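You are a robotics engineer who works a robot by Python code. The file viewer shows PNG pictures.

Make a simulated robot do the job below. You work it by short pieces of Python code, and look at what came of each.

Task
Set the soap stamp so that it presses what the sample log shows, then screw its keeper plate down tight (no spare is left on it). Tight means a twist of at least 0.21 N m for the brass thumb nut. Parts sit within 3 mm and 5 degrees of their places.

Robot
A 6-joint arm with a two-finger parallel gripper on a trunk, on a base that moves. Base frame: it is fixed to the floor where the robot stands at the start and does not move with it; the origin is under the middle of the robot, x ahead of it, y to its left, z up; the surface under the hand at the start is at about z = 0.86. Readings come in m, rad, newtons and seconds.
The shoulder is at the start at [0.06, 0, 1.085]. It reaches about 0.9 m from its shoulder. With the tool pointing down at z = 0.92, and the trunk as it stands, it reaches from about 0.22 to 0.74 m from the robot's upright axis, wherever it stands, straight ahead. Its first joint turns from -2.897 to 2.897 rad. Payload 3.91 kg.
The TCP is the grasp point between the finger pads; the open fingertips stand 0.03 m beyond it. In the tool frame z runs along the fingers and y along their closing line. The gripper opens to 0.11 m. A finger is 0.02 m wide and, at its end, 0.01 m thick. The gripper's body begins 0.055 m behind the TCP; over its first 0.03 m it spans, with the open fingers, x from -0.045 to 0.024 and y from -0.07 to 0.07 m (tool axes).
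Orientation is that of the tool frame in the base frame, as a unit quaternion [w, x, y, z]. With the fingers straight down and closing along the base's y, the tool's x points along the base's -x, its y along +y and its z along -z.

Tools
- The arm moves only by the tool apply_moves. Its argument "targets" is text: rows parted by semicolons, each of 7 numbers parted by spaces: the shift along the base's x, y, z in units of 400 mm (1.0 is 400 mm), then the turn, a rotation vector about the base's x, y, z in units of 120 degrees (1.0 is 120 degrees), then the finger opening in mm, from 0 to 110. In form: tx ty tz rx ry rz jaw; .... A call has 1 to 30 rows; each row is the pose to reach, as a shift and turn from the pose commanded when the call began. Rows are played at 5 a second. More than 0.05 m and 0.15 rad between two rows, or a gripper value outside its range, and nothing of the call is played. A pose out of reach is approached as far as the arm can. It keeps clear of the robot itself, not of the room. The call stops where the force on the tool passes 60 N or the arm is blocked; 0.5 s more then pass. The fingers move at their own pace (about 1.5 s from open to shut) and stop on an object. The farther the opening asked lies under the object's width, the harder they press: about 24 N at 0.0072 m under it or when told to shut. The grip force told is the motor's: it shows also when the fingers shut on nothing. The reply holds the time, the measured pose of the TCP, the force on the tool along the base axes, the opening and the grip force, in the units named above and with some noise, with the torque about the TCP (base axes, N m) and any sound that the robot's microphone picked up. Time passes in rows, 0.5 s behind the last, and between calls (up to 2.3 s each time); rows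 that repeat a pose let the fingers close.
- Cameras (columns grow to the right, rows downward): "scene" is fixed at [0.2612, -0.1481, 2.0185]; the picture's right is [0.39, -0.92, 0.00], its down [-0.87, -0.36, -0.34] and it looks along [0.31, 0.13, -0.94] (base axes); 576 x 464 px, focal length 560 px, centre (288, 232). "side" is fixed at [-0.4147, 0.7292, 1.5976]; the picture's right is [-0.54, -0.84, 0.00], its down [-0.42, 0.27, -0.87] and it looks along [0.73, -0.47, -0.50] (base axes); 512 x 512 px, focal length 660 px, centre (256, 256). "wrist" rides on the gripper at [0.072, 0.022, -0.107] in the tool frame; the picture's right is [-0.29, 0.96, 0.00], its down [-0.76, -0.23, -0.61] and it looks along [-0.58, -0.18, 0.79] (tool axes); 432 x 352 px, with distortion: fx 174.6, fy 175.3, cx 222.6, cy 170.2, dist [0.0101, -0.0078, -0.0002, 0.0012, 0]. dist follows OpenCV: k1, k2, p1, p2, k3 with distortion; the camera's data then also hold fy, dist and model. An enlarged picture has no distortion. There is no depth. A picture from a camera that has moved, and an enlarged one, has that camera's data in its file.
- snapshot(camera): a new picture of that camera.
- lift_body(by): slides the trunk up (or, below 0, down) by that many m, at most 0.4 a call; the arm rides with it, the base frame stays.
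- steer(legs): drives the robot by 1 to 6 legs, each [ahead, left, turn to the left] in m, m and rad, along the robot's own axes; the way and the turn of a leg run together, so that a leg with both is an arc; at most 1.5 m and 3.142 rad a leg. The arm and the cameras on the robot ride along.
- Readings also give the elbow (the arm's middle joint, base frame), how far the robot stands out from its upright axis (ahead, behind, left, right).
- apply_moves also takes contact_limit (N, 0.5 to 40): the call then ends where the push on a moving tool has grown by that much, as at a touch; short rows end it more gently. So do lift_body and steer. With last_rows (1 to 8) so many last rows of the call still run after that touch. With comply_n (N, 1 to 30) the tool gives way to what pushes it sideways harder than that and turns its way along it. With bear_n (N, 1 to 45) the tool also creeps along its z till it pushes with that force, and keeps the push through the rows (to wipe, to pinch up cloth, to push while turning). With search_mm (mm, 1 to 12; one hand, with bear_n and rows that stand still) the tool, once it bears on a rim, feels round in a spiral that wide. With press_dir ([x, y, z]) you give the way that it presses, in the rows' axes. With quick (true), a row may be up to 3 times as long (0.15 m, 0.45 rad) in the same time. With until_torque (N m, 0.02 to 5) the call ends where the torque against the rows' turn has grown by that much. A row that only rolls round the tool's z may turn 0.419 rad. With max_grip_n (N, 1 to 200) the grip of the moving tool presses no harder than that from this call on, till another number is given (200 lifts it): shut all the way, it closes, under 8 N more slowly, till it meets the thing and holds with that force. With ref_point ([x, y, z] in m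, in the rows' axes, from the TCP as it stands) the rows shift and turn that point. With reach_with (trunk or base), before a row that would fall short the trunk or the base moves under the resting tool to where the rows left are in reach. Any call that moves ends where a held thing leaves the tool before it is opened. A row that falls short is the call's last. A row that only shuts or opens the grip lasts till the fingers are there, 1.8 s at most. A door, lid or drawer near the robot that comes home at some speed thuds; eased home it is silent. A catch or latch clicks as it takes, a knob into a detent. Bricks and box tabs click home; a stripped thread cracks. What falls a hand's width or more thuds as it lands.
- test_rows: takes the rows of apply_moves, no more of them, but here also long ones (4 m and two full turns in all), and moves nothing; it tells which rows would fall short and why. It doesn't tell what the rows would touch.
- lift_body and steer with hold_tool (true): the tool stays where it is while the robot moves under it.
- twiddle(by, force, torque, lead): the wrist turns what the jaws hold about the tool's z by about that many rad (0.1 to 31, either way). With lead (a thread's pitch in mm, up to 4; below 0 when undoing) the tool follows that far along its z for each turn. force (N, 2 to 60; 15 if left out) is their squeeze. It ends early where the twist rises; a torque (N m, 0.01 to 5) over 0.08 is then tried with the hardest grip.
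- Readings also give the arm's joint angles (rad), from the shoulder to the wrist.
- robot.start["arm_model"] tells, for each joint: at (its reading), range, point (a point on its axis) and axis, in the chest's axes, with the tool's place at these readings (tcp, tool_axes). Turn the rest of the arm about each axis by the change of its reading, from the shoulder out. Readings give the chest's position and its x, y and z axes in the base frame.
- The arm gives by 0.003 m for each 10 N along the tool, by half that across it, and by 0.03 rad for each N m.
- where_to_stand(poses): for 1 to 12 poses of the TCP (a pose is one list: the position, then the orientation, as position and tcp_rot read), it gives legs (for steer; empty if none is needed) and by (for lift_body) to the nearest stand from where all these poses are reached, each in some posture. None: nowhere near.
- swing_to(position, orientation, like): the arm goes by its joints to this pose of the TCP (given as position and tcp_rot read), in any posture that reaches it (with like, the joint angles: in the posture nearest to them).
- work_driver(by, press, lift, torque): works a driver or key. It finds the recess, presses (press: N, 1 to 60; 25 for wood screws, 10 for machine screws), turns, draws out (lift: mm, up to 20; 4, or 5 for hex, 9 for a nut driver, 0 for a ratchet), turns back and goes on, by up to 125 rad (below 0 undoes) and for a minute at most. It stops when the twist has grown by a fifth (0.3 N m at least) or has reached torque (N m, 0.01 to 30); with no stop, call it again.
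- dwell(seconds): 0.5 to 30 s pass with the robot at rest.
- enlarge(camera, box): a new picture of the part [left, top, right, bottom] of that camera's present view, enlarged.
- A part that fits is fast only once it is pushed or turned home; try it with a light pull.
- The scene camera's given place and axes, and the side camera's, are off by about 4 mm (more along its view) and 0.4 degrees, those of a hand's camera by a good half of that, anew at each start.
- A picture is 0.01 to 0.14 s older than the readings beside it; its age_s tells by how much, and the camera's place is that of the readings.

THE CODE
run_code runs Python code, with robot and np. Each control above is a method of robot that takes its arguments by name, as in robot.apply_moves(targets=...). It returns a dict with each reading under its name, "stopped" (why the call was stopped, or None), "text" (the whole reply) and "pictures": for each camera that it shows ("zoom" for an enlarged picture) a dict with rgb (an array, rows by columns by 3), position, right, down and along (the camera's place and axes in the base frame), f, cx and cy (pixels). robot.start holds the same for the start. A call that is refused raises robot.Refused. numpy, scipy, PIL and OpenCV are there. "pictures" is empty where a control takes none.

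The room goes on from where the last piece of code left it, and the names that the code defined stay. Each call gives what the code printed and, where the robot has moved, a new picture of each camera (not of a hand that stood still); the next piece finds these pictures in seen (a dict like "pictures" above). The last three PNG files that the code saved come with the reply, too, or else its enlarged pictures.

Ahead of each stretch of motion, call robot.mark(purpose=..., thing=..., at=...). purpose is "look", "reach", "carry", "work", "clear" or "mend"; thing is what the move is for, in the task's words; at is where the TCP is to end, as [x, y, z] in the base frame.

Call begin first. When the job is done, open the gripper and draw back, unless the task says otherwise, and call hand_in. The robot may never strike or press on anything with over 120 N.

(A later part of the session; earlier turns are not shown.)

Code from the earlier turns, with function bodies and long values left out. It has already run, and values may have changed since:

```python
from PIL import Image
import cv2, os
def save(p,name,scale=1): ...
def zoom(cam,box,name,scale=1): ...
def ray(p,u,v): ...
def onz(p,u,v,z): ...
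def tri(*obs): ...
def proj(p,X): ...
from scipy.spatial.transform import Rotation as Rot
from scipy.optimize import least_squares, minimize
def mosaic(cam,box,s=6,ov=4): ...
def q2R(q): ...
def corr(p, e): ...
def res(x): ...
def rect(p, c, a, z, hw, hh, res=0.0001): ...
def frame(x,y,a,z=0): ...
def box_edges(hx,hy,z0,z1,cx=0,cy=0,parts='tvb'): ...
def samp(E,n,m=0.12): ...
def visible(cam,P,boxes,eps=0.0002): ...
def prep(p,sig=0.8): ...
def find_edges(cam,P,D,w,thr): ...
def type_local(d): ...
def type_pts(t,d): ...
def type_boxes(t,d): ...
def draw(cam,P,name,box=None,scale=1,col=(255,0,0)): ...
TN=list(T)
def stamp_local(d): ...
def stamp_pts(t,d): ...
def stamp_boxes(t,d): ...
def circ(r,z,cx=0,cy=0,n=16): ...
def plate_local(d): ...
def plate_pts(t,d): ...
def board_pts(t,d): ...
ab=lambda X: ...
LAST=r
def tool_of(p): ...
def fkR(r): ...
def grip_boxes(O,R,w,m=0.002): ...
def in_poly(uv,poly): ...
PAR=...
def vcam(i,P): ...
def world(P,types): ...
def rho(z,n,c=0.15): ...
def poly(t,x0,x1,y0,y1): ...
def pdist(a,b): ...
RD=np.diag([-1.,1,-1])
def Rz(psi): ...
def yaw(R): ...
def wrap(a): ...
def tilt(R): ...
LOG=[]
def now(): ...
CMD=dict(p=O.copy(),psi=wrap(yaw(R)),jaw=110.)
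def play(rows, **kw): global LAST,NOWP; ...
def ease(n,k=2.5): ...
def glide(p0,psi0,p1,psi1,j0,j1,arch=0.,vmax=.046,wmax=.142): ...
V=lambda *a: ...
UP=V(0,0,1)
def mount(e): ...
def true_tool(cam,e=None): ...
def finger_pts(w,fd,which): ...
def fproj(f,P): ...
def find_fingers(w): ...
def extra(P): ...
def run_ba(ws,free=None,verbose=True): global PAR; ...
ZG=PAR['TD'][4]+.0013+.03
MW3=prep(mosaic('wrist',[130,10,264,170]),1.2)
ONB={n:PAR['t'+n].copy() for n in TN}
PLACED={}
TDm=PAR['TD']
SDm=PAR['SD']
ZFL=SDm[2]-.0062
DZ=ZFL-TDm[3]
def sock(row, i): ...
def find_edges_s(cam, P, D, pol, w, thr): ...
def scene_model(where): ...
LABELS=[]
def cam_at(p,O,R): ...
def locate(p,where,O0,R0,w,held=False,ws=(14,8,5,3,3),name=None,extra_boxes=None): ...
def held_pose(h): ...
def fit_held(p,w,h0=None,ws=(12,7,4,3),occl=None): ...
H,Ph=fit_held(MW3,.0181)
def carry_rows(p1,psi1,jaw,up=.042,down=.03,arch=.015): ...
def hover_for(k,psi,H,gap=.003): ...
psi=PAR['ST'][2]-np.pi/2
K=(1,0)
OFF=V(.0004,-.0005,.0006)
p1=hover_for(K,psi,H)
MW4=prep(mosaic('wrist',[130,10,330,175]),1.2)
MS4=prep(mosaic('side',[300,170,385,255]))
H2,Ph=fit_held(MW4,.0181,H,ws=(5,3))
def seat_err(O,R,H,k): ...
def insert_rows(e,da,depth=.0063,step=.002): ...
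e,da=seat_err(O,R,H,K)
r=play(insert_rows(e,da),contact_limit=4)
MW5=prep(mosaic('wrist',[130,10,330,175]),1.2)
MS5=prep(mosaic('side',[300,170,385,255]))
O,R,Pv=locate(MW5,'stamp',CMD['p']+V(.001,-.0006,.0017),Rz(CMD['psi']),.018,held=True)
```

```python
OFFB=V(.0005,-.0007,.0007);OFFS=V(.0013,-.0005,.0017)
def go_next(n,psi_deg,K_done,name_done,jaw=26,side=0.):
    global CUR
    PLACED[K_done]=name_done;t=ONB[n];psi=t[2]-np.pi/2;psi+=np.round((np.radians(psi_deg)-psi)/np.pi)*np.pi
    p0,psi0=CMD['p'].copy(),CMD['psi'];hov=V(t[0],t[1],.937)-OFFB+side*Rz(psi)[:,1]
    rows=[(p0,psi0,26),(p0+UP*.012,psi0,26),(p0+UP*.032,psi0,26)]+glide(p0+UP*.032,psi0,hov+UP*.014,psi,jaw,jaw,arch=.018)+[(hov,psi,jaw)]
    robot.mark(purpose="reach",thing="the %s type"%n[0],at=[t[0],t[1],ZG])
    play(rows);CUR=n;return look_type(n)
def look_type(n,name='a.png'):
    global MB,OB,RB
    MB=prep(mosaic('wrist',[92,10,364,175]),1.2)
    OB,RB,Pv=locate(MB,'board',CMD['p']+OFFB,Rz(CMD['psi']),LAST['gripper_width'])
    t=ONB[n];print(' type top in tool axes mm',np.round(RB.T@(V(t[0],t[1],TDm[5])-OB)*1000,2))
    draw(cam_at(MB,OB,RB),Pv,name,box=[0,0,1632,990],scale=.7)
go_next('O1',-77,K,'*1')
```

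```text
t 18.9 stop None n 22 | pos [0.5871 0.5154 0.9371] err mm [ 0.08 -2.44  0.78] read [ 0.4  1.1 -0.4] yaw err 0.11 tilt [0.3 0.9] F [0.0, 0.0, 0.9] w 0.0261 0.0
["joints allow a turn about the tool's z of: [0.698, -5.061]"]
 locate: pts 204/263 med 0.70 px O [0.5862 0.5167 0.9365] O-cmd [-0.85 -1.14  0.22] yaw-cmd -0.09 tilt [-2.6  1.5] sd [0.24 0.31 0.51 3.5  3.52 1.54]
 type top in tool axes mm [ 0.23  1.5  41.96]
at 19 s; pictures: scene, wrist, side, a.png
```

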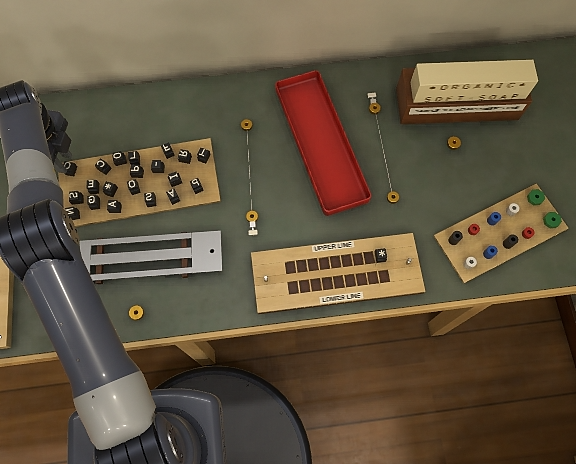

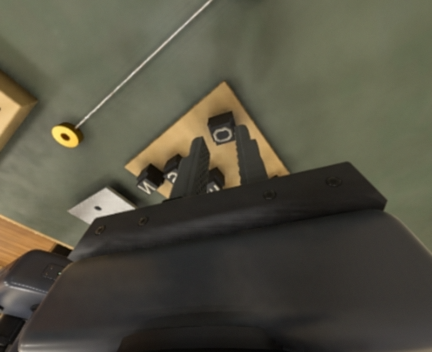

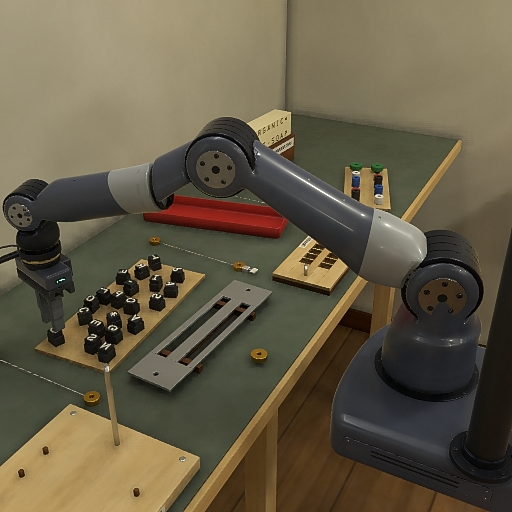

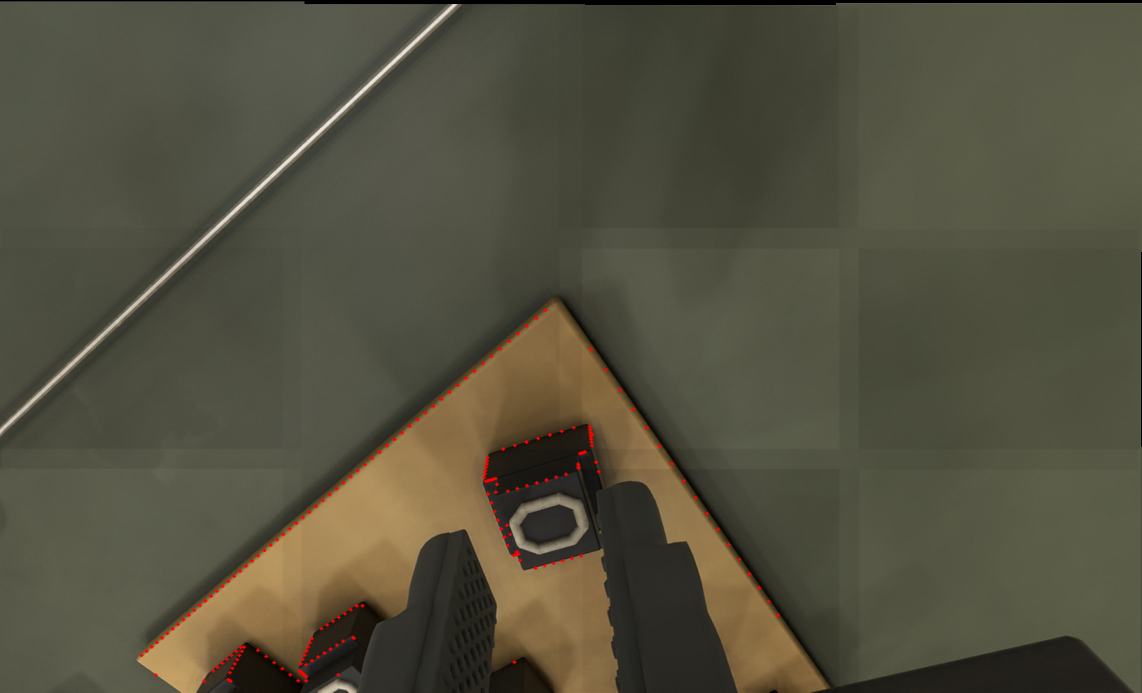

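```python
def check_placed(keys=None,name='chk.png'):
    mc=prep(mosaic('scene',[280,240,400,305]));ms=prep(mosaic('side',[295,205,380,278]))
    cams=[corr(mc,PAR['EC']),corr(ms,PAR['ES'])];out={}
    dd=lambda dz:TDm+V(0,0,0,dz,dz,dz)
    for k in (keys or PLACED):
        x=np.r_[sock(*k),DZ];x0=x.copy()
        for w in(4,3,2):
            boxes=sum([type_boxes(sock(*j),dd(DZ)) for j in PLACED if j!=k],[])+type_boxes(x[:3],dd(x[3]))
            P,D=type_pts(x[:3],dd(x[3]));obs=[]
            for cam in cams:
                q,nn,ok,b=find_edges(cam,P,D,w,12)
                lum=np.max([cv2.remap(cam['g'][...,2],(q[:,:1]+j*nn[:,:1]).astype(np.float32),(q[:,1:]+j*nn[:,1:]).astype(np.float32),cv2.INTER_LINEAR)[:,0] for j in(-3,3)],0)
                ok&=visible(cam,P,boxes)&(P[:,2]>SDm[2]+.001)&(lum<135);obs.append((q,nn,ok))
            f=lambda x:np.concatenate([((proj(c,type_pts(x[:3],dd(x[3]))[0])-q)*nn).sum(1)[ok] for c,(q,nn,ok) in zip(cams,obs)]+[(x-x0)/V(.003,.003,.1,.003)])
            s=least_squares(f,x,x_scale=[1e-3,1e-3,.05,1e-3],loss='soft_l1',f_scale=.4);x=s.x
        O,A=frame(*x0[:3]);e=A.T@V(x[0]-x0[0],x[1]-x0[1],0);out[k]=x
        print(k,PLACED[k],'off mm',np.round(e[:2]*1000,2),'turn %.1f'%np.degrees(x[2]-x0[2]),'depth %.2f'%((SDm[2]-TDm[3]-x[3])*1000),[int(o[2].sum()) for o in obs])
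    a=cv2.resize(mc['rgb'],None,fx=1.5,fy=1.5,interpolation=cv2.INTER_CUBIC);b=cv2.resize(ms['rgb'],(int(510*585/438),585),interpolation=cv2.INTER_CUBIC)
    if name:Image.fromarray(np.hstack([a,b])).save(name)
    return out
check_placed()
def fit_held(p,w,h0=None,ws=(12,7,4,3),pri=(.001,.0003,.0004,.004,.004,.004)):
    d=TDm-V(0,0,0,TDm[3],TDm[3],TDm[3]);wb,hb,hh,z0,z1,z2=d
    E=[[(-wb/2,-hb/2,0),(-wb/2,hb/2,0)],[(-wb/2,-hh/2,z2),(-wb/2,hh/2,z2)],[(wb/2,-hh/2,z2),(wb/2,hh/2,z2)],[(-wb/2,-hb/2,0),(-wb/2,-hb/2,z1)],[(-wb/2,hb/2,0),(-wb/2,hb/2,z1)]]
    P,D=samp(E,14,.1);grp=np.repeat(np.arange(5),14);cam=cam_at(p,np.zeros(3),np.eye(3));h=np.zeros(6) if h0 is None else h0.copy();hp=h.copy()
    for wpx in ws:
        o,A=held_pose(h);X=o+P@A.T;vis=visible(cam,X,grip_boxes(np.zeros(3),np.eye(3),w,.0004))
        q,nn,ok,lum=find_edges_s(cam,X,D@A.T,np.zeros(len(X)),wpx,1.5);ok&=vis&((lum<135)|(grp==0)|(grp>2))
        def f(h):
            o,A=held_pose(h);return np.r_[((proj(cam,o+P@A.T)-q)*nn).sum(1)[ok]/2,(h-hp)/np.array(pri)]
        s=least_squares(f,h,x_scale=1e-3,loss=lambda z:rho(z,ok.sum(),.05));h=s.x
    o,A=held_pose(h);e=((proj(cam,o+P@A.T)-q)*nn).sum(1)
    print(' held: h',np.round(h*1000,2),'bottom',np.round(o*1000,2),[(int((ok&(grp==g)).sum()),round(float(np.median(e[ok&(grp==g)])),1) if (ok&(grp==g)).any() else None) for g in range(5)])
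    return h,(o+P@A.T)[vis]
def pick(n,side=0.):
    global H,MG
    t=ONB[n];psi=CMD['psi']+wrap(2*(t[2]-np.pi/2-yaw(RB)))/2
    g=CMD['p']+V(t[0],t[1],ZG)-OB+side*Rz(psi)[:,1];j=CMD['jaw']
    robot.mark(purpose="reach",thing="the %s type"%n[0],at=[t[0],t[1],ZG])
    r=play([(g+UP*.009,psi,j),(g,psi,j),(g,psi,11)])
    assert r['stopped'] is None and .017<r['gripper_width']<.0195 and abs(r['wrist_force'][2])<4
    del ONB[n]
    MG=prep(mosaic('wrist',[92,10,364,175]),1.2)
    O,R,Pv=locate(MG,'board',CMD['p']+OB-LOG[-2]['cmd']['p'],Rz(CMD['psi']),.018,held=True)
    ex=R.T@(V(t[0],t[1],TDm[3])-O);print(' expected in tool',np.round(ex*1000,2))
    h0=V(ex[0],.0002,ex[2]-held_pose(np.zeros(6))[0][2],0,0,0)
    H,Ph=fit_held(MG,.0181,h0,ws=(7,4,3),pri=(.0007,.0003,.0003,.004,.004,.004))
    return draw(cam_at(MG,O,R),O+Ph@R.T,None,box=[600,530,1000,930],scale=1.5)
def bring(n,k,psi_deg):
    global OS,RS,MH,K,E,DA
    K=k;psi=PAR['ST'][2]-np.pi/2;psi+=np.round((np.radians(psi_deg)-psi)/np.pi)*np.pi
    p1=hover_for(k,psi,H,.0025)
    robot.mark(purpose="carry",thing="the %s type"%n[0],at=list(p1-UP*.009))
    r=play(carry_rows(p1-OFFS,psi,11));assert r['stopped'] is None and r['gripper_width']>.017
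    return look_sock()
def look_sock():
    global OS,RS,MH,E,DA
    MH=prep(mosaic('wrist',[130,10,330,175]),1.2)
    OS,RS,Pv=locate(MH,'stamp',CMD['p']+OFFS,Rz(CMD['psi']),.018,held=True)
    H2,Ph=fit_held(MH,.0181,H,ws=(4,3));seat_err(OS,RS,H2,K);E,DA=seat_err(OS,RS,H,K)
    return draw(cam_at(MH,OS,RS),np.vstack([Pv,OS+Ph@RS.T]),None,box=[0,0,1200,990],scale=1)
a=pick('O1');b=bring('O1',(1,1),-60);Image.fromarray(a).save('a.png');Image.fromarray(b).save('b.png')
```

```text
(1, 0) *1 off mm [0.1 0.4] turn 0.7 depth 6.25 [75, 7]
t 20.7 stop None n 3 | pos [0.5888 0.5173 0.9168] err mm [ 0.41 -0.92  0.33] read [0.7 1.  0.4] yaw err -0.01 tilt [-2.  -0.2] F [0.5, 1.0, 0.5] w 0.0182 23.9
["joints allow a turn about the tool's z of: [0.698, -5.061]"]
 locate: pts 82/107 med 0.24 px O [0.5876 0.5171 0.9184] O-cmd [-0.83 -1.18  1.88] yaw-cmd -0.16 tilt [ 0.2 -0.1] sd [0.22 0.29 1.03 3.92 3.93 1.59]
 expected in tool [ 0.04 -0.02 50.15]
 held: h [-0.63  0.1   1.38  0.29  4.1   0.73] bottom [-0.54  0.09 49.88] [(14, 0.6), (14, -0.9), (11, -0.2), (14, -0.5), (11, 0.5)]
t 26.0 stop None n 21 | pos [ 0.6515 -0.1722  0.9295] err mm [ 2.36 -1.05  0.16] read [-0.6  1.2  0. ] yaw err -0.12 tilt [1.8 5.8] F [-0.3, 0.5, -0.5] w 0.0182 24.5
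["joints allow a turn about the tool's z of: [2.269, -3.665]"]
 locate: pts 271/277 med 0.35 px O [ 0.6513 -0.1717  0.9294] O-cmd [ 2.18 -0.57  0.04] yaw-cmd -0.19 tilt [0.5 1.3] sd [0.19 0.16 0.21 2.8  3.39 1.14]
 held: h [-0.58  0.12  1.27  0.2   7.53  1.23] bottom [-0.42  0.12 49.76] [(13, 0.4), (14, -3.7), (11, 0.3), (11, -0.4), (14, 0.3)]
 type in socket axes mm [0.33 0.71 0.95] turn -0.26 deg lean [8.6 1. ]
 type in socket axes mm [0.45 0.68 0.84] turn -0.23 deg lean [5.2 1.1]
at 26 s; pictures: scene, wrist, side, chk.png, a.png, b.png
```

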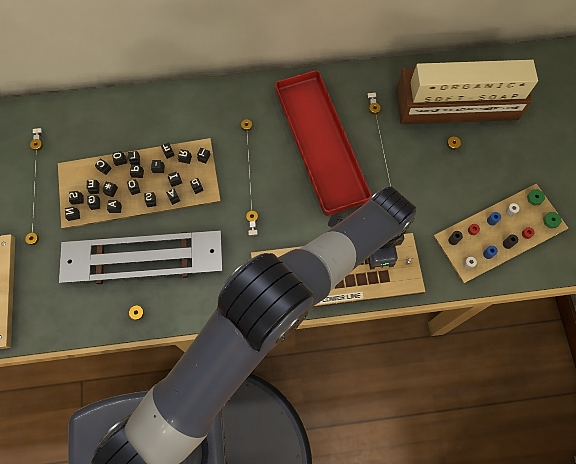

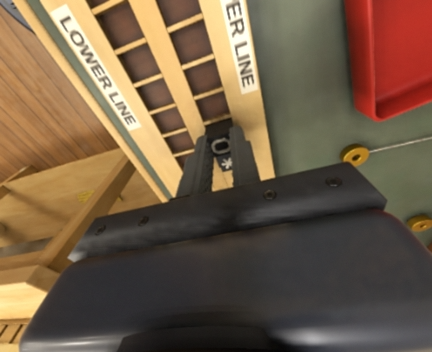

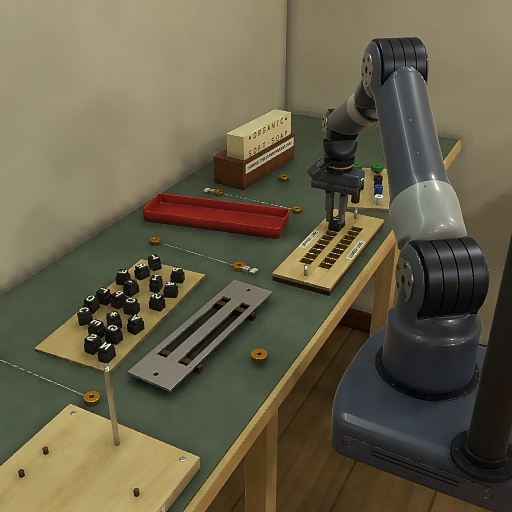

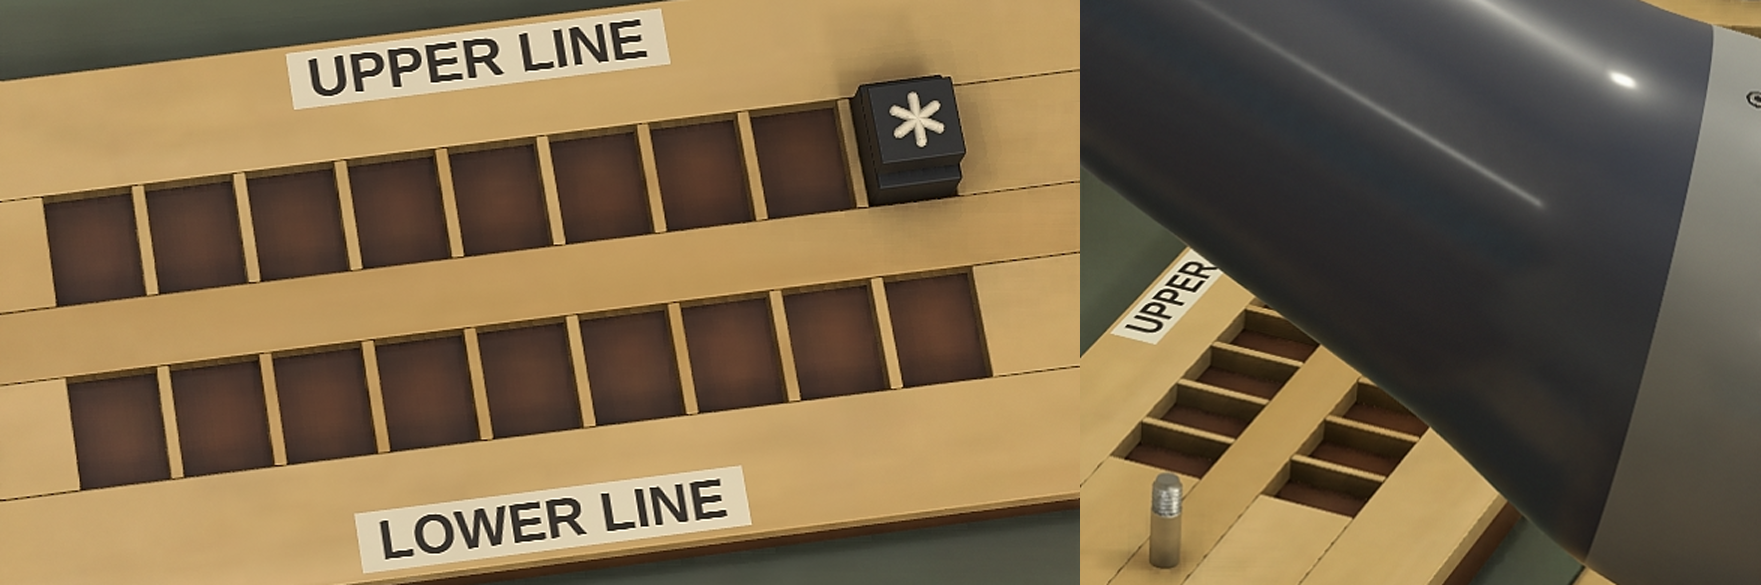

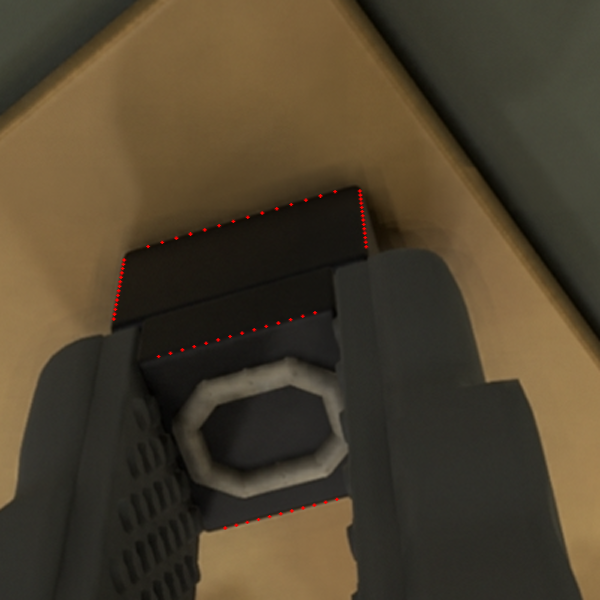

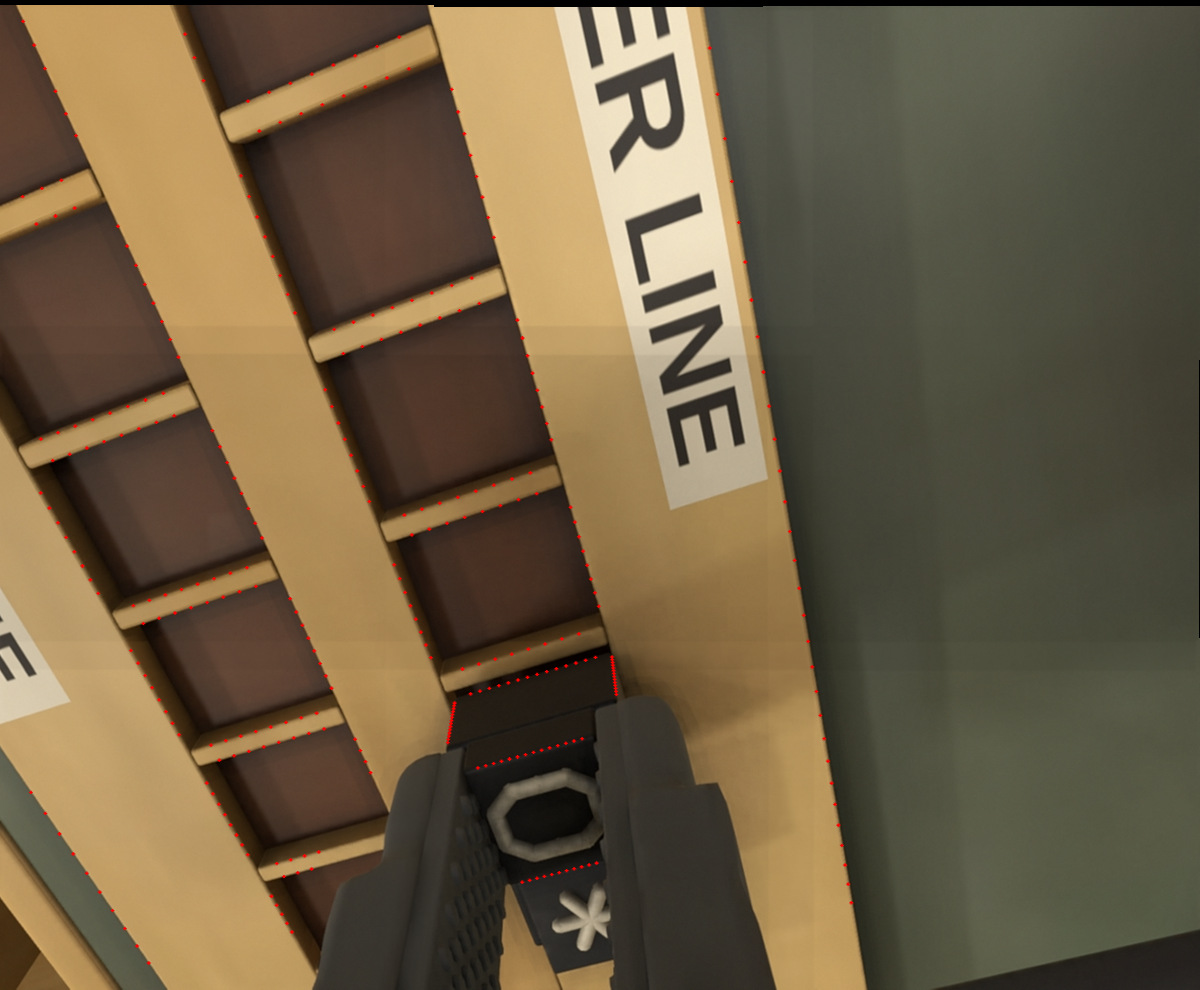

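```python
def side_zoom(X,cam='side',half=(42,42)):
    uv=proj(corr(seen[cam],PAR['ES' if cam=='side' else 'EC']),X);u,v=int(uv[0]),int(uv[1])
    return prep(mosaic(cam,[u-42,v-42,u+43,v+43] if cam=='side' else [u-48,v-38,u+48,v+39]))
def fit_held2(pw,ps,O,R,h0,w=.0181,ws=(5,3,3)):
    d=TDm-V(0,0,0,TDm[3],TDm[3],TDm[3]);wb,hb,hh,z0,z1,z2=d
    E=[[(-wb/2,-hb/2,0),(-wb/2,hb/2,0)],[(-wb/2,-hh/2,z2),(-wb/2,hh/2,z2)],[(wb/2,-hh/2,z2),(wb/2,hh/2,z2)],[(-wb/2,-hb/2,0),(-wb/2,-hb/2,z1)],[(-wb/2,hb/2,0),(-wb/2,hb/2,z1)]]
    P,D=samp(E,14,.1);grp=np.repeat(np.arange(5),14);cw=cam_at(pw,O,R);cs=corr(ps,PAR['ES']);h=h0.copy();hp=V(0,.0002,0,0,0,0)
    P2,D2=type_local(d)
    W=lambda h,P:O+(held_pose(h)[0]+P@held_pose(h)[1].T)@R.T
    for wpx in ws:
        o,A=held_pose(h);X=W(h,P);gb=grip_boxes(O,R,w,.0004);vis=visible(cw,X,gb)
        oth=sum([type_boxes(sock(*j),TDm+V(.001,.001,.001,DZ,DZ,DZ+.002)) for j in PLACED],[])
        vis&=visible(cw,X,oth)
        q,nn,ok,lum=find_edges_s(cw,X,D@(R@A).T,np.zeros(len(X)),wpx,1.5);ok&=vis&((lum<135)|(grp==0)|(grp>2))&(grp!=1)
        X2=W(h,P2);own=[(O+R@o,R@A,(-wb/2,-hb/2,-.0002),(wb/2,hb/2,z1)),(O+R@o,R@A,(-wb/2,-hh/2,z1-.001),(wb/2,hh/2,z2))]
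        v2=visible(cs,X2,gb+own+oth)&(X2[:,2]>SDm[2]-.001)
        q2,n2,ok2,b=find_edges(cs,X2,D2@(R@A).T,min(wpx,4),6);ok2&=v2
        f=lambda h:np.r_[((proj(cw,W(h,P))-q)*nn).sum(1)[ok]/2,((proj(cs,W(h,P2))-q2)*n2).sum(1)[ok2]/1.2,(h-hp)/V(.002,.0004,.001,.004,.004,.004)]
        s=least_squares(f,h,x_scale=1e-3,loss=lambda z:rho(z,ok.sum()+ok2.sum(),.08));h=s.x
    sd=np.sqrt(np.diag(np.linalg.inv(s.jac.T@s.jac)))
    print(' held2: h',np.round(h*1000,2),'sd',np.round(sd[:3]*1000,2),'pts',int(ok.sum()),int(ok2.sum()),'med',np.round(np.median(np.abs(s.fun[:ok.sum()]))*2,2),np.round(np.median(np.abs(s.fun[ok.sum():-6]))*1.2,2))
    return h,W(h,P)[vis],W(h,P2)[v2]
ps=side_zoom(OS-UP*.035)
H3,X1,X2=fit_held2(MH,ps,OS,RS,H);seat_err(OS,RS,H3,K)
H4,X1,X2=fit_held2(MH,ps,OS,RS,H-V(.0005,0,.0013,0,0,0));seat_err(OS,RS,H4,K)
draw(corr(ps,PAR['ES']),X2,'a.png',box=[160,170,350,360],scale=5);
```

```text
held2: h [-0.08  0.19  0.31  0.55  1.52  0.17] sd [0.19 0.11 0.32] pts 49 49 med 0.54 0.78
 type in socket axes mm [-0.04  0.77  1.91] turn -0.20 deg lean [2.6 1.4]
 held2: h [-0.63  0.05 -0.36  0.32  0.68  0.83] sd [0.21 0.11 0.87] pts 26 33 med 0.42 0.81
 type in socket axes mm [0.52 0.64 2.58] turn -0.24 deg lean [1.8 1.2]
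at 26 s; pictures: a.png
```

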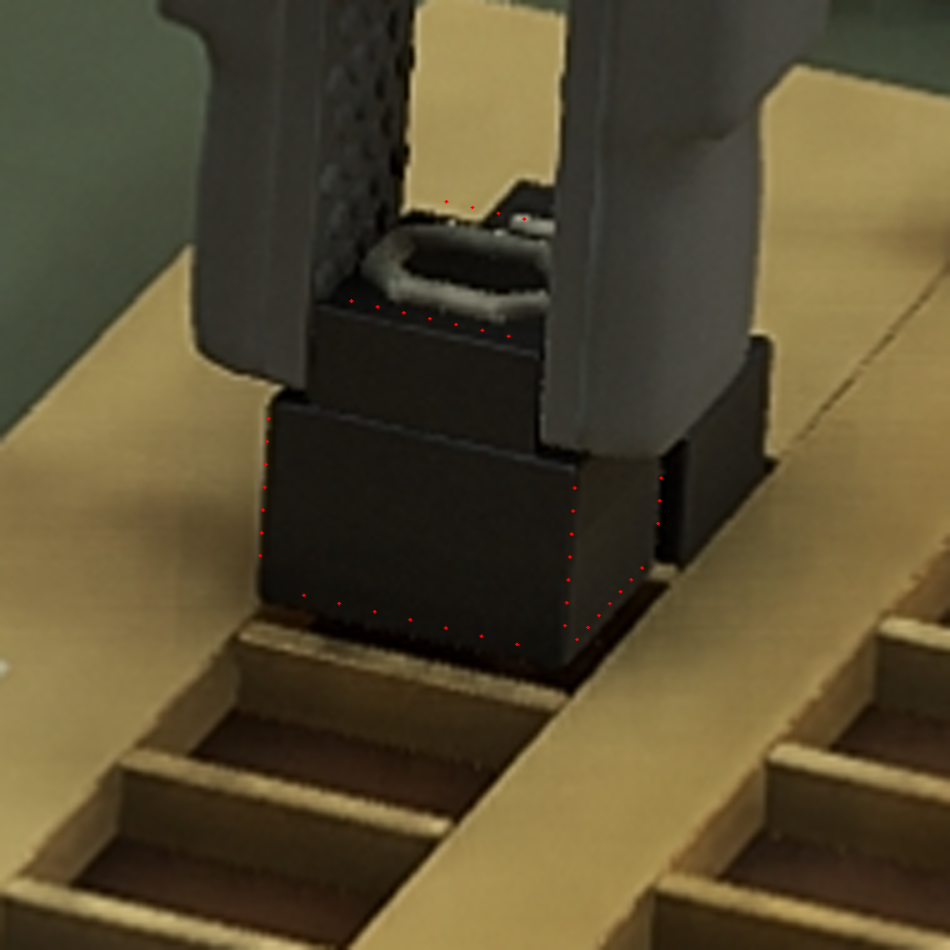

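```python
H,X1,X2=fit_held2(MH,ps,OS,RS,H3,ws=(3,3));E,DA=seat_err(OS,RS,H,K)
a=draw(corr(ps,PAR['ES']),X2,None,box=[160,170,350,360],scale=4)
def seat(n,lead=V(0,0,0)):
    global OI,RI
    robot.mark(purpose="carry",thing="the %s type"%n[0],at=list(OS-E-UP*.0063))
    off=OS-CMD['p']
    r=play(insert_rows(E+lead,DA),contact_limit=4)
    m=prep(mosaic('wrist',[130,10,330,175]),1.2)
    if r['stopped'] is not None:print(r['text'])
    OI,RI,Pv=locate(m,'stamp',CMD['p']+off if r['stopped'] is None else NOWP[0],Rz(CMD['psi']),.018,held=True)
    e,da=seat_err(OI,RI,H,K)
    ok=r['stopped'] is None and e[2]<-.0052 and abs(r['wrist_force'][2])<4.5
    return ok,draw(cam_at(m,OI,RI),Pv,None,box=[300,500,800,990],scale=1.55)
assert abs(E[0])<.0015 and abs(E[1])<.0015
ok,b=seat('O1');print(ok)
Image.fromarray(np.hstack([a[:755],b[:755]])).save('a.png')
```

```text
held2: h [-0.09  0.19  0.31  0.53  1.5   0.17] sd [0.19 0.11 0.32] pts 49 49 med 0.61 0.78
 type in socket axes mm [-0.03  0.77  1.91] turn -0.20 deg lean [2.6 1.4]
t 27.4 stop None n 5 | pos [ 0.6483 -0.1719  0.9208] err mm [-0.18 -0.35 -0.33] read [0.9 1.  0.8] yaw err -0.13 tilt [0.2 0.6] F [1.9, -0.7, 1.0] w 0.0182 23.9
["joints allow a turn about the tool's z of: [2.269, -3.665]"]
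 locate: pts 259/265 med 0.34 px O [ 0.65   -0.1718  0.9216] O-cmd [ 1.55 -0.23  0.46] yaw-cmd -0.03 tilt [0.3 1.1] sd [0.16 0.14 0.2  2.67 3.32 1.08]
 type in socket axes mm [-0.6  -0.37 -5.88] turn 0.16 deg lean [2.3 1.3]
True
at 27 s; pictures: scene, wrist, side, a.png
```

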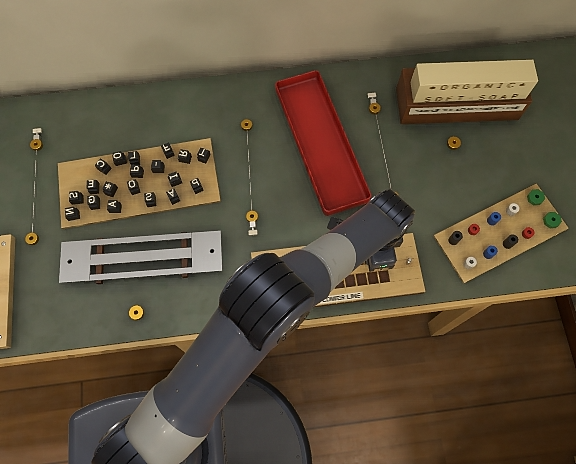

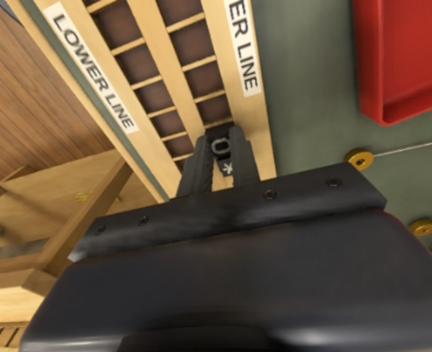

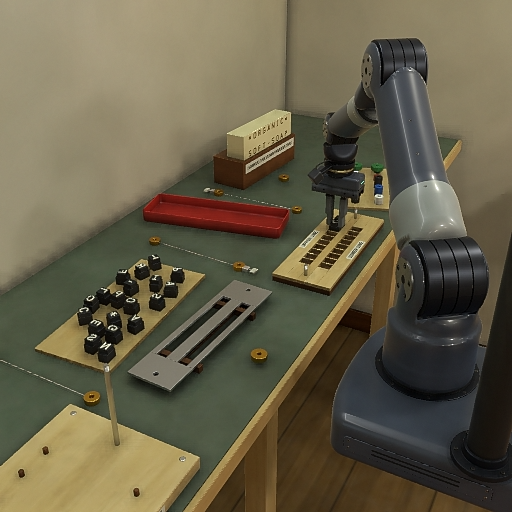

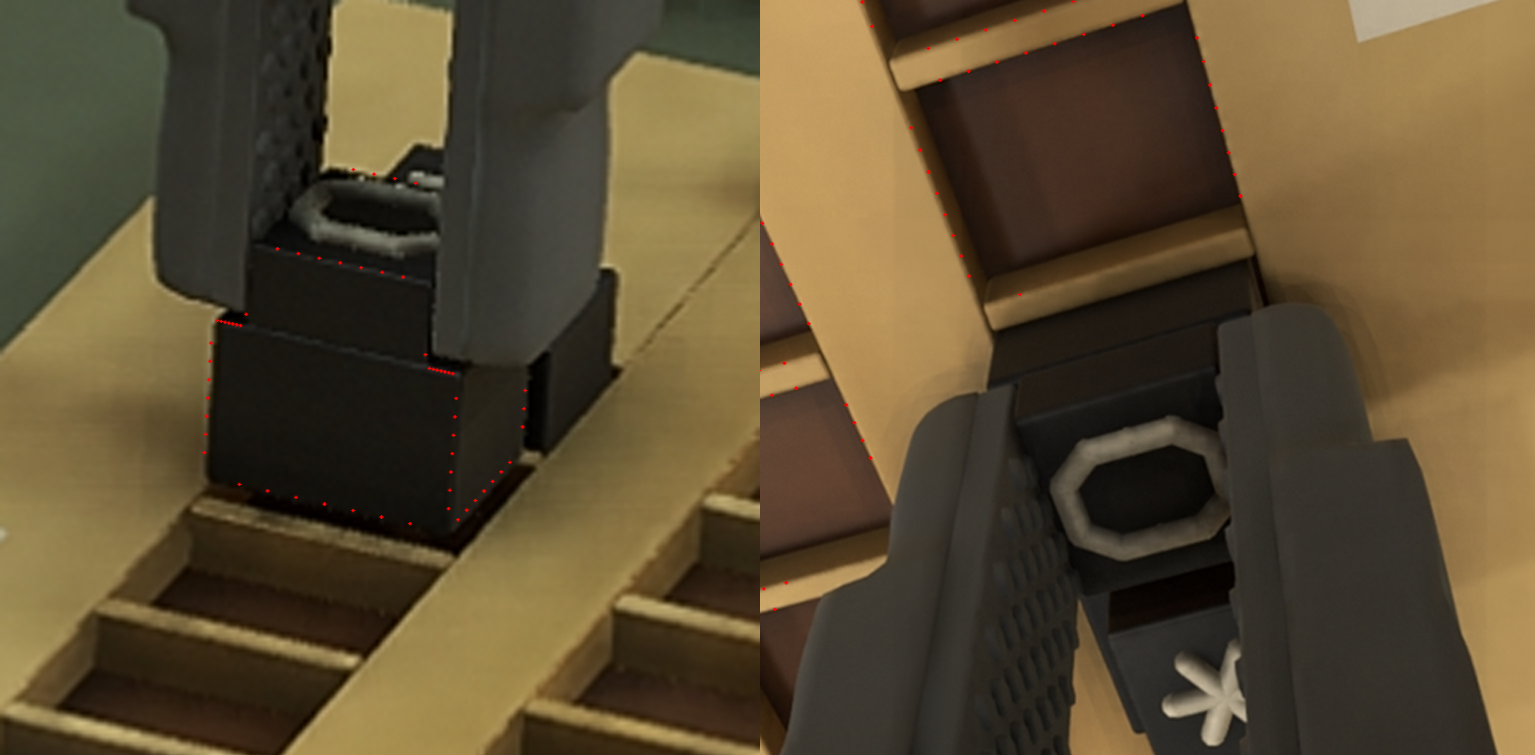

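```python
OFFS=V(.0015,-.0003,.001);OFFB=V(0,-.0009,.0005)
def carry_rows(p1,psi1,jaw,up=.042,down=.032,arch=.015):
    p0,psi0=CMD['p'],CMD['psi']
    rows=[(p0+UP*.014,psi0,CMD['jaw']),(p0+UP*up,psi0,CMD['jaw'])]
    rows+=glide(p0+UP*up,psi0,p1+UP*down,psi1,jaw,jaw,arch=arch)
    return rows+[(p1+UP*down*f,psi1,jaw) for f in(.55,.22,.06,0)]
def ease(n,k=3.2):
    v=np.minimum(1,np.minimum(np.arange(1,n+1)/2.5,(np.arange(n,0,-1)-.4)/k));return np.cumsum(v)/v.sum()
def pick(n,side=0.):
    global H,MG
    t=ONB[n];psi=CMD['psi']+wrap(2*(t[2]-np.pi/2-yaw(RB)))/2;off=OB-CMD['p']
    g=V(t[0],t[1],ZG)-off+side*Rz(psi)[:,1];j=CMD['jaw']
    robot.mark(purpose="reach",thing="the %s type"%n[0],at=[t[0],t[1],ZG])
    r=play([(g+UP*.009,psi,j),(g,psi,j),(g,psi,11)])
    assert r['stopped'] is None and .017<r['gripper_width']<.0195 and abs(r['wrist_force'][2])<4
    del ONB[n]
    MG=prep(mosaic('wrist',[92,10,364,175]),1.2)
    O,R,Pv=locate(MG,'board',CMD['p']+off,Rz(CMD['psi']),.018,held=True)
    ex=R.T@(V(t[0],t[1],TDm[3])-O);print(' expected in tool',np.round(ex*1000,2))
    h0=V(ex[0],.0002,ex[2]-held_pose(np.zeros(6))[0][2],0,0,0)
    H,Ph=fit_held(MG,.0181,h0,ws=(7,4,3),pri=(.0005,.0003,.0005,.004,.004,.004))
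    return draw(cam_at(MG,O,R),O+Ph@R.T,None,box=[600,530,1000,930],scale=1.5)
def look_sock():
    global OS,RS,MH,E,DA,H,PS
    MH=prep(mosaic('wrist',[110,10,330,175]),1.2)
    OS,RS,Pv=locate(MH,'stamp',CMD['p']+OFFS,Rz(CMD['psi']),.018,held=True)
    PS=side_zoom(OS-UP*.035);seat_err(OS,RS,H,K)
    H,X1,X2=fit_held2(MH,PS,OS,RS,H);E,DA=seat_err(OS,RS,H,K)
    a=draw(cam_at(MH,OS,RS),np.vstack([Pv,X1]),None,box=[0,0,1320,990],scale=600/990);b=draw(corr(PS,PAR['ES']),X2,None,box=[155,155,355,355],scale=3)
    return np.hstack([a[:599],b[:599]])
def fetch(n,psi_pick,k,psi_place,prev,**kw):
    go_next(n,psi_pick,K,prev,**kw)
    a=pick(n,kw.get('side',0.));b=bring(n,k,psi_place);Image.fromarray(np.hstack([a[:599],b])).save('b.png')
fetch('R',11,(1,2),120,'O1')
```

```text
t 32.1 stop None n 17 | pos [0.7146 0.2935 0.9365] err mm [ 1.39 -0.76  0.04] read [-0.6  0.4  1.3] yaw err -0.27 tilt [-0.2 -0.5] F [-0.2, 0.7, -0.2] w 0.0258 0.1
["joints allow a turn about the tool's z of: [2.793, -3.142]"]
 locate: pts 649/860 med 0.64 px O [0.7134 0.2939 0.937 ] O-cmd [ 0.22 -0.41  0.47] yaw-cmd -0.35 tilt [-1.7 -0.5] sd [0.1  0.1  0.1  1.25 1.68 0.54]
 type top in tool axes mm [ 0.31 -0.37 42.4 ]
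t 33.4 stop None n 3 | pos [0.7143 0.2934 0.9165] err mm [ 1.3  -0.39  0.19] read [-0.7 -0.4  0.4] yaw err -0.11 tilt [-2.9  2.1] F [0.4, 0.6, 0.8] w 0.0182 17.2
["joints allow a turn about the tool's z of: [2.793, -3.142]"]
 locate: pts 534/702 med 0.72 px O [0.7135 0.293  0.9167] O-cmd [ 0.49 -0.78  0.42] yaw-cmd -0.20 tilt [-2.3 -0.3] sd [0.07 0.08 0.11 1.48 1.97 0.6 ]
 expected in tool [ 0.19  0.54 48.45]
 held: h [ 0.1   0.24  0.04 -0.26  1.27  0.01] bottom [ 0.13  0.24 48.53] [(14, -0.0), (14, -3.1), (11, 0.5), (14, -0.1), (14, -0.0)]
t 38.9 stop None n 22 | pos [ 0.6392 -0.1519  0.9293] err mm [ 1.72 -1.16  0.58] read [-0.5 -0.4  0.5] yaw err 0.03 tilt [ 3.5 -0.1] F [1.0, 0.8, -0.1] w 0.0182 17.4
["joints allow a turn about the tool's z of: [5.411, -0.524]"]
 locate: pts 208/209 med 0.17 px O [ 0.6392 -0.1515  0.9296] O-cmd [ 1.77 -0.72  0.92] yaw-cmd 0.03 tilt [1.6 0.9] sd [0.17 0.16 0.16 2.6  2.36 1.13]
 type in socket axes mm [0.41 0.02 2.42] turn 0.03 deg lean [0.6 0.3]
 held2: h [ 0.49  0.53 -0.53 -0.77 -1.21  1.4 ] sd [0.12 0.11 0.16] pts 28 50 med 0.32 0.91
 type in socket axes mm [ 0.74 -0.28  2.99] turn -0.05 deg lean [3.1 0.8]
at 39 s; pictures: scene, wrist, side, a.png, b.png
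```

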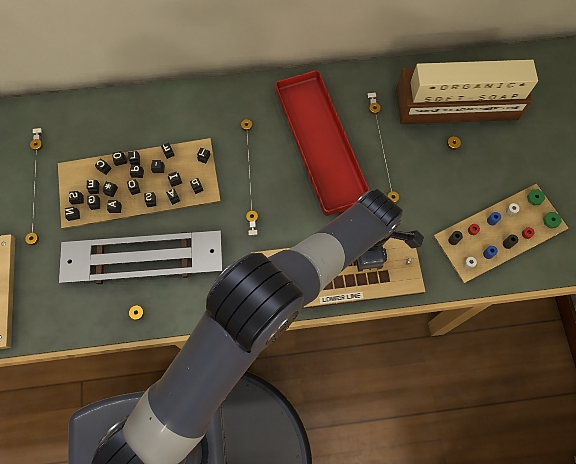

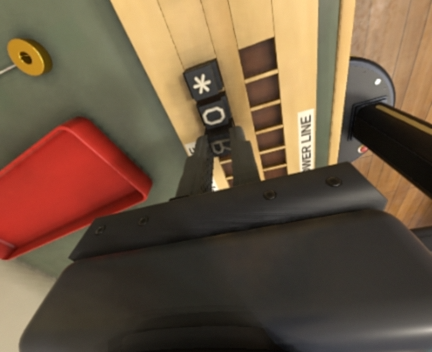

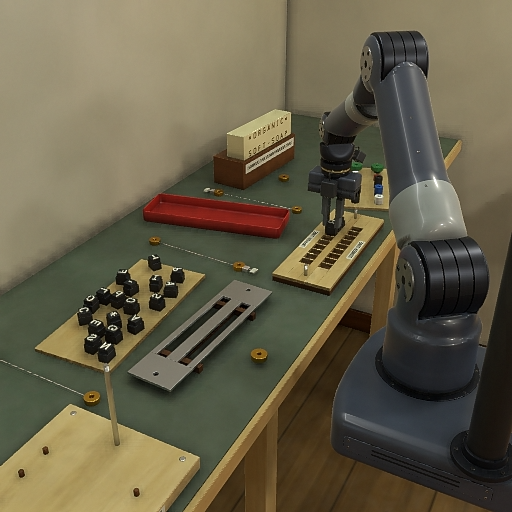

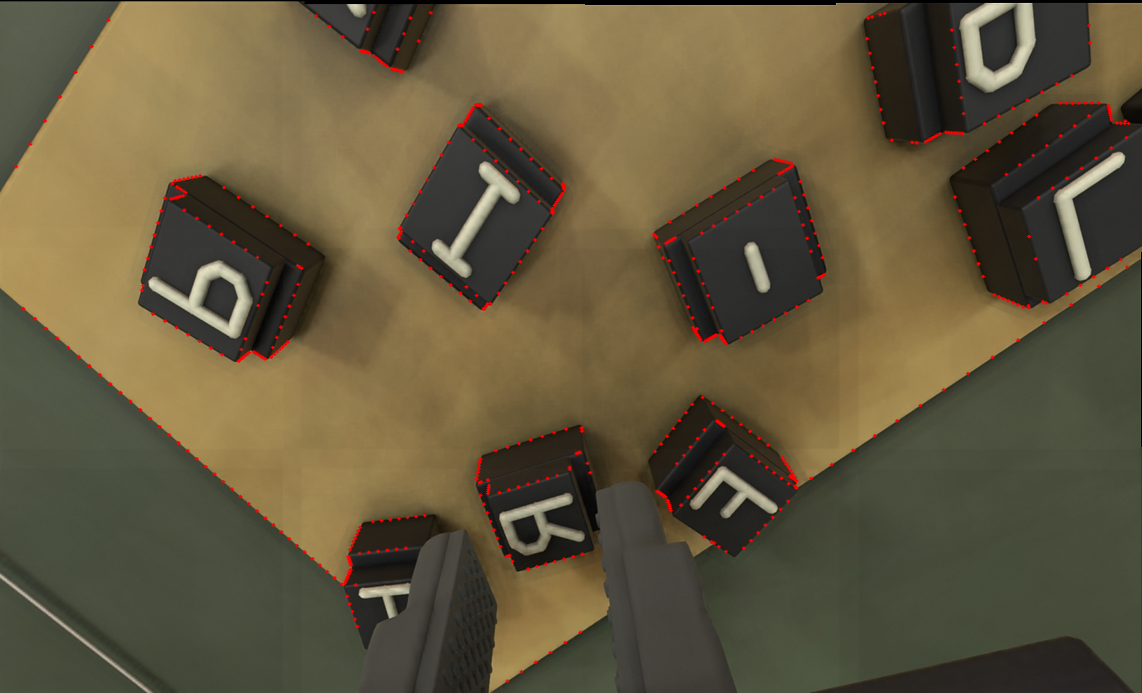

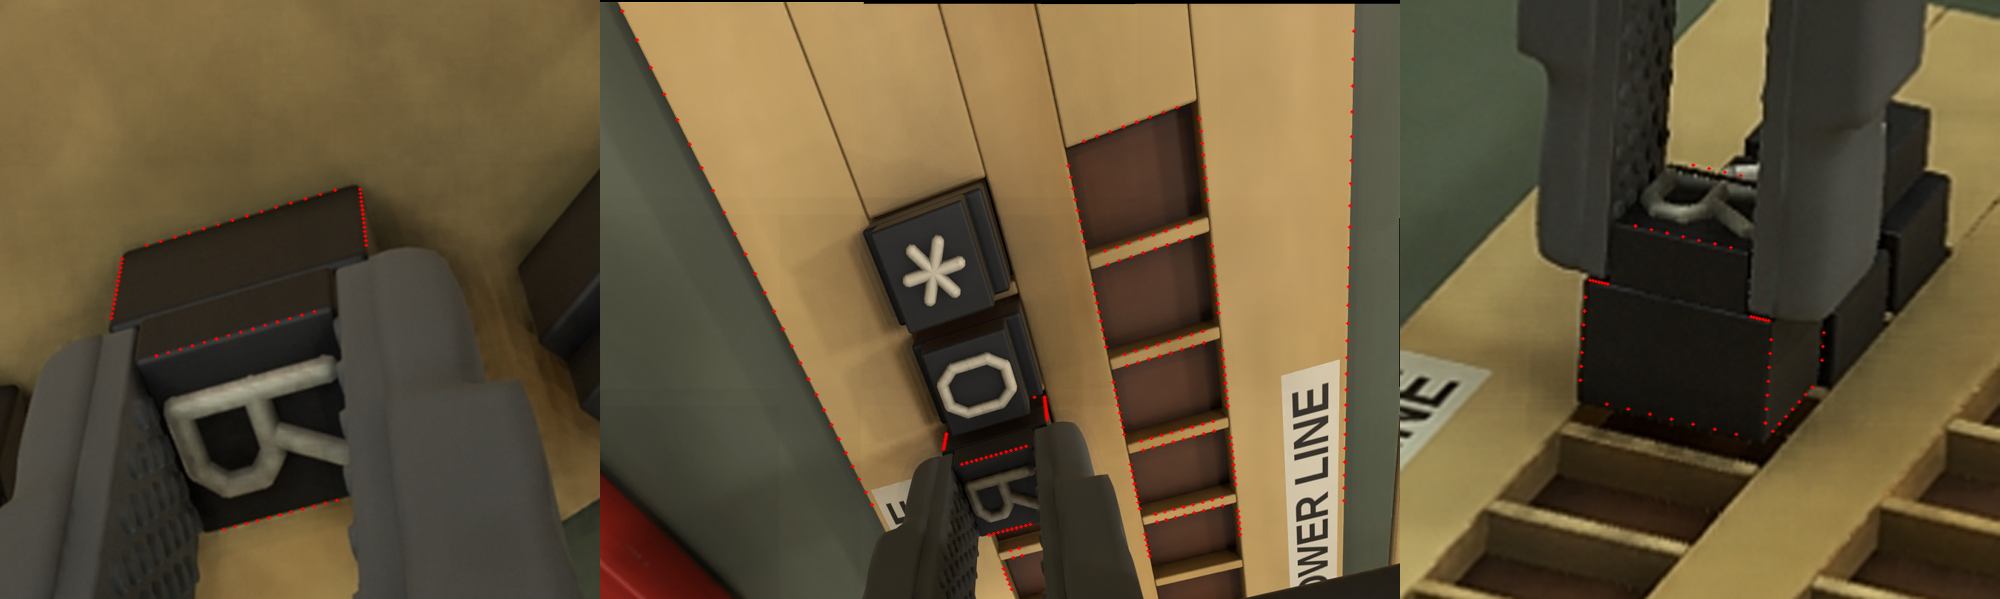

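```python
H=0.35*H+0.65*V(.0001,.00024,.00004,0,.001,0);E,DA=seat_err(OS,RS,H,K)
ok,c=seat('R');Image.fromarray(c).save('c.png');assert ok
def locate_sd():return LSD
_src=locate
def pick(n,side=0.):
    global H,MG,HSD
    t=ONB[n];psi=CMD['psi']+wrap(2*(t[2]-np.pi/2-yaw(RB)))/2;off=OB-CMD['p']
    g=V(t[0],t[1],ZG)-off+side*Rz(psi)[:,1];j=CMD['jaw']
    robot.mark(purpose="reach",thing="the %s type"%n[0],at=[t[0],t[1],ZG])
    r=play([(g+UP*.009,psi,j),(g,psi,j),(g,psi,11)])
    assert r['stopped'] is None and .017<r['gripper_width']<.0195 and abs(r['wrist_force'][2])<4
    del ONB[n]
    MG=prep(mosaic('wrist',[92,10,364,175]),1.2)
    O,R,Pv=locate(MG,'board',CMD['p']+off,Rz(CMD['psi']),.018,held=True);HSD=len(Pv)
    ex=R.T@(V(t[0],t[1],TDm[3])-O);print(' expected in tool',np.round(ex*1000,2))
    h0=V(ex[0],.0002,ex[2]-held_pose(np.zeros(6))[0][2],0,0,0)
    H,Ph=fit_held(MG,.0181,h0,ws=(7,4,3),pri=(.0003,.0003,.0005,.004,.004,.004))
    return draw(cam_at(MG,O,R),O+Ph@R.T,None,box=[600,530,1000,930],scale=1.5)
def look_sock():
    global OS,RS,MH,E,DA,H,PS
    MH=prep(mosaic('wrist',[110,10,330,175]),1.2)
    OS,RS,Pv=locate(MH,'stamp',CMD['p']+OFFS,Rz(CMD['psi']),.018,held=True)
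    PS=side_zoom(OS-UP*.035);seat_err(OS,RS,H,K)
    H2,X1,X2=fit_held2(MH,PS,OS,RS,H);seat_err(OS,RS,H2,K)
    k=.3 if HSD>200 else .6;H=(1-k)*H+k*H2;E,DA=seat_err(OS,RS,H,K)
    a=draw(cam_at(MH,OS,RS),np.vstack([Pv,X1]),None,box=[0,0,1320,990],scale=600/990);b=draw(corr(PS,PAR['ES']),X2,None,box=[155,155,355,355],scale=3)
    return np.hstack([a[:599],b[:599]])
fetch('G',120,(1,3),120,'R')
```

```text
type in socket axes mm [ 0.52 -0.08  2.62] turn 0.00 deg lean [1.6 0.3]
t 40.2 stop None n 5 | pos [ 0.6376 -0.1506  0.9209] err mm [ 0.29 -0.38  1.13] read [ 0.  -0.4 -0.5] yaw err -0.02 tilt [ 1.1 -0.1] F [0.2, -1.1, 0.6] w 0.0182 17.5
["joints allow a turn about the tool's z of: [5.411, -0.524]"]
 locate: pts 192/193 med 0.16 px O [ 0.6383 -0.1509  0.9208] O-cmd [ 1.01 -0.62  1.05] yaw-cmd 0.02 tilt [ 0.3 -0.3] sd [0.15 0.15 0.15 2.62 2.33 1.32]
 type in socket axes mm [-0.39 -0.59 -6.17] turn -0.02 deg lean [-0.1 -0.1]
t 45.4 stop None n 20 | pos [0.5371 0.4282 0.9385] err mm [0.04 0.43 1.98] read [ 0.9 -0.5 -2.1] yaw err -0.13 tilt [-4.6  0.7] F [-0.5, 0.3, -0.3] w 0.026 0.0
["joints allow a turn about the tool's z of: [4.363, -1.571]"]
 locate: pts 675/888 med 0.57 px O [0.5373 0.4269 0.938 ] O-cmd [ 0.28 -0.93  1.51] yaw-cmd -0.14 tilt [-1.9 -0.6] sd [0.12 0.13 0.16 1.9  1.82 0.69]
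 type top in tool axes mm [-0.25  0.21 43.45]
t 46.7 stop None n 3 | pos [0.5354 0.4274 0.9169] err mm [-1.34 -0.38  1.64] read [ 1.9 -0.6 -0.9] yaw err -0.21 tilt [-1.4  4.3] F [-0.7, 0.2, -0.6] w 0.0182 16.7
["joints allow a turn about the tool's z of: [4.363, -1.571]"]
 locate: pts 465/625 med 0.58 px O [0.5368 0.4267 0.9165] O-cmd [ 0.02 -1.1   1.31] yaw-cmd -0.29 tilt [1.3 2.8] sd [0.09 0.1  0.18 2.05 2.06 0.79]
 expected in tool [ 0.11 -0.4  48.29]
 held: h [ 0.15  0.23 -0.2  -0.04  2.41 -0.39] bottom [ 0.2   0.23 48.29] [(14, 0.3), (14, -0.3), (11, 0.0), (14, 0.0), (14, -0.0)]
t 51.9 stop None n 21 | pos [ 0.6256 -0.1284  0.9294] err mm [0.15 1.51 0.94] read [ 1.  -1.6  0.1] yaw err -0.07 tilt [-2.4  2.2] F [0.2, -0.1, 0.4] w 0.0182 24.3
["joints allow a turn about the tool's z of: [5.411, -0.524]"]
 locate: pts 228/230 med 0.16 px O [ 0.6265 -0.1303  0.929 ] O-cmd [ 1.06 -0.36  0.59] yaw-cmd -0.04 tilt [-0.6  2.4] sd [0.15 0.15 0.15 2.57 2.18 0.99]
 type in socket axes mm [-0.19 -0.53  2.09] turn -0.02 deg lean [-1.8  2.4]
 held2: h [ 0.65  0.53 -0.86 -0.6  -1.09  1.49] sd [0.13 0.13 0.19] pts 28 41 med 0.71 0.83
 type in socket axes mm [ 0.24 -0.84  2.75] turn -0.12 deg lean [1.7 3. ]
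 type in socket axes mm [-0.07 -0.62  2.29] turn -0.05 deg lean [-0.7  2.6]
at 52 s; pictures: scene, wrist, side, c.png, a.png, b.png
```

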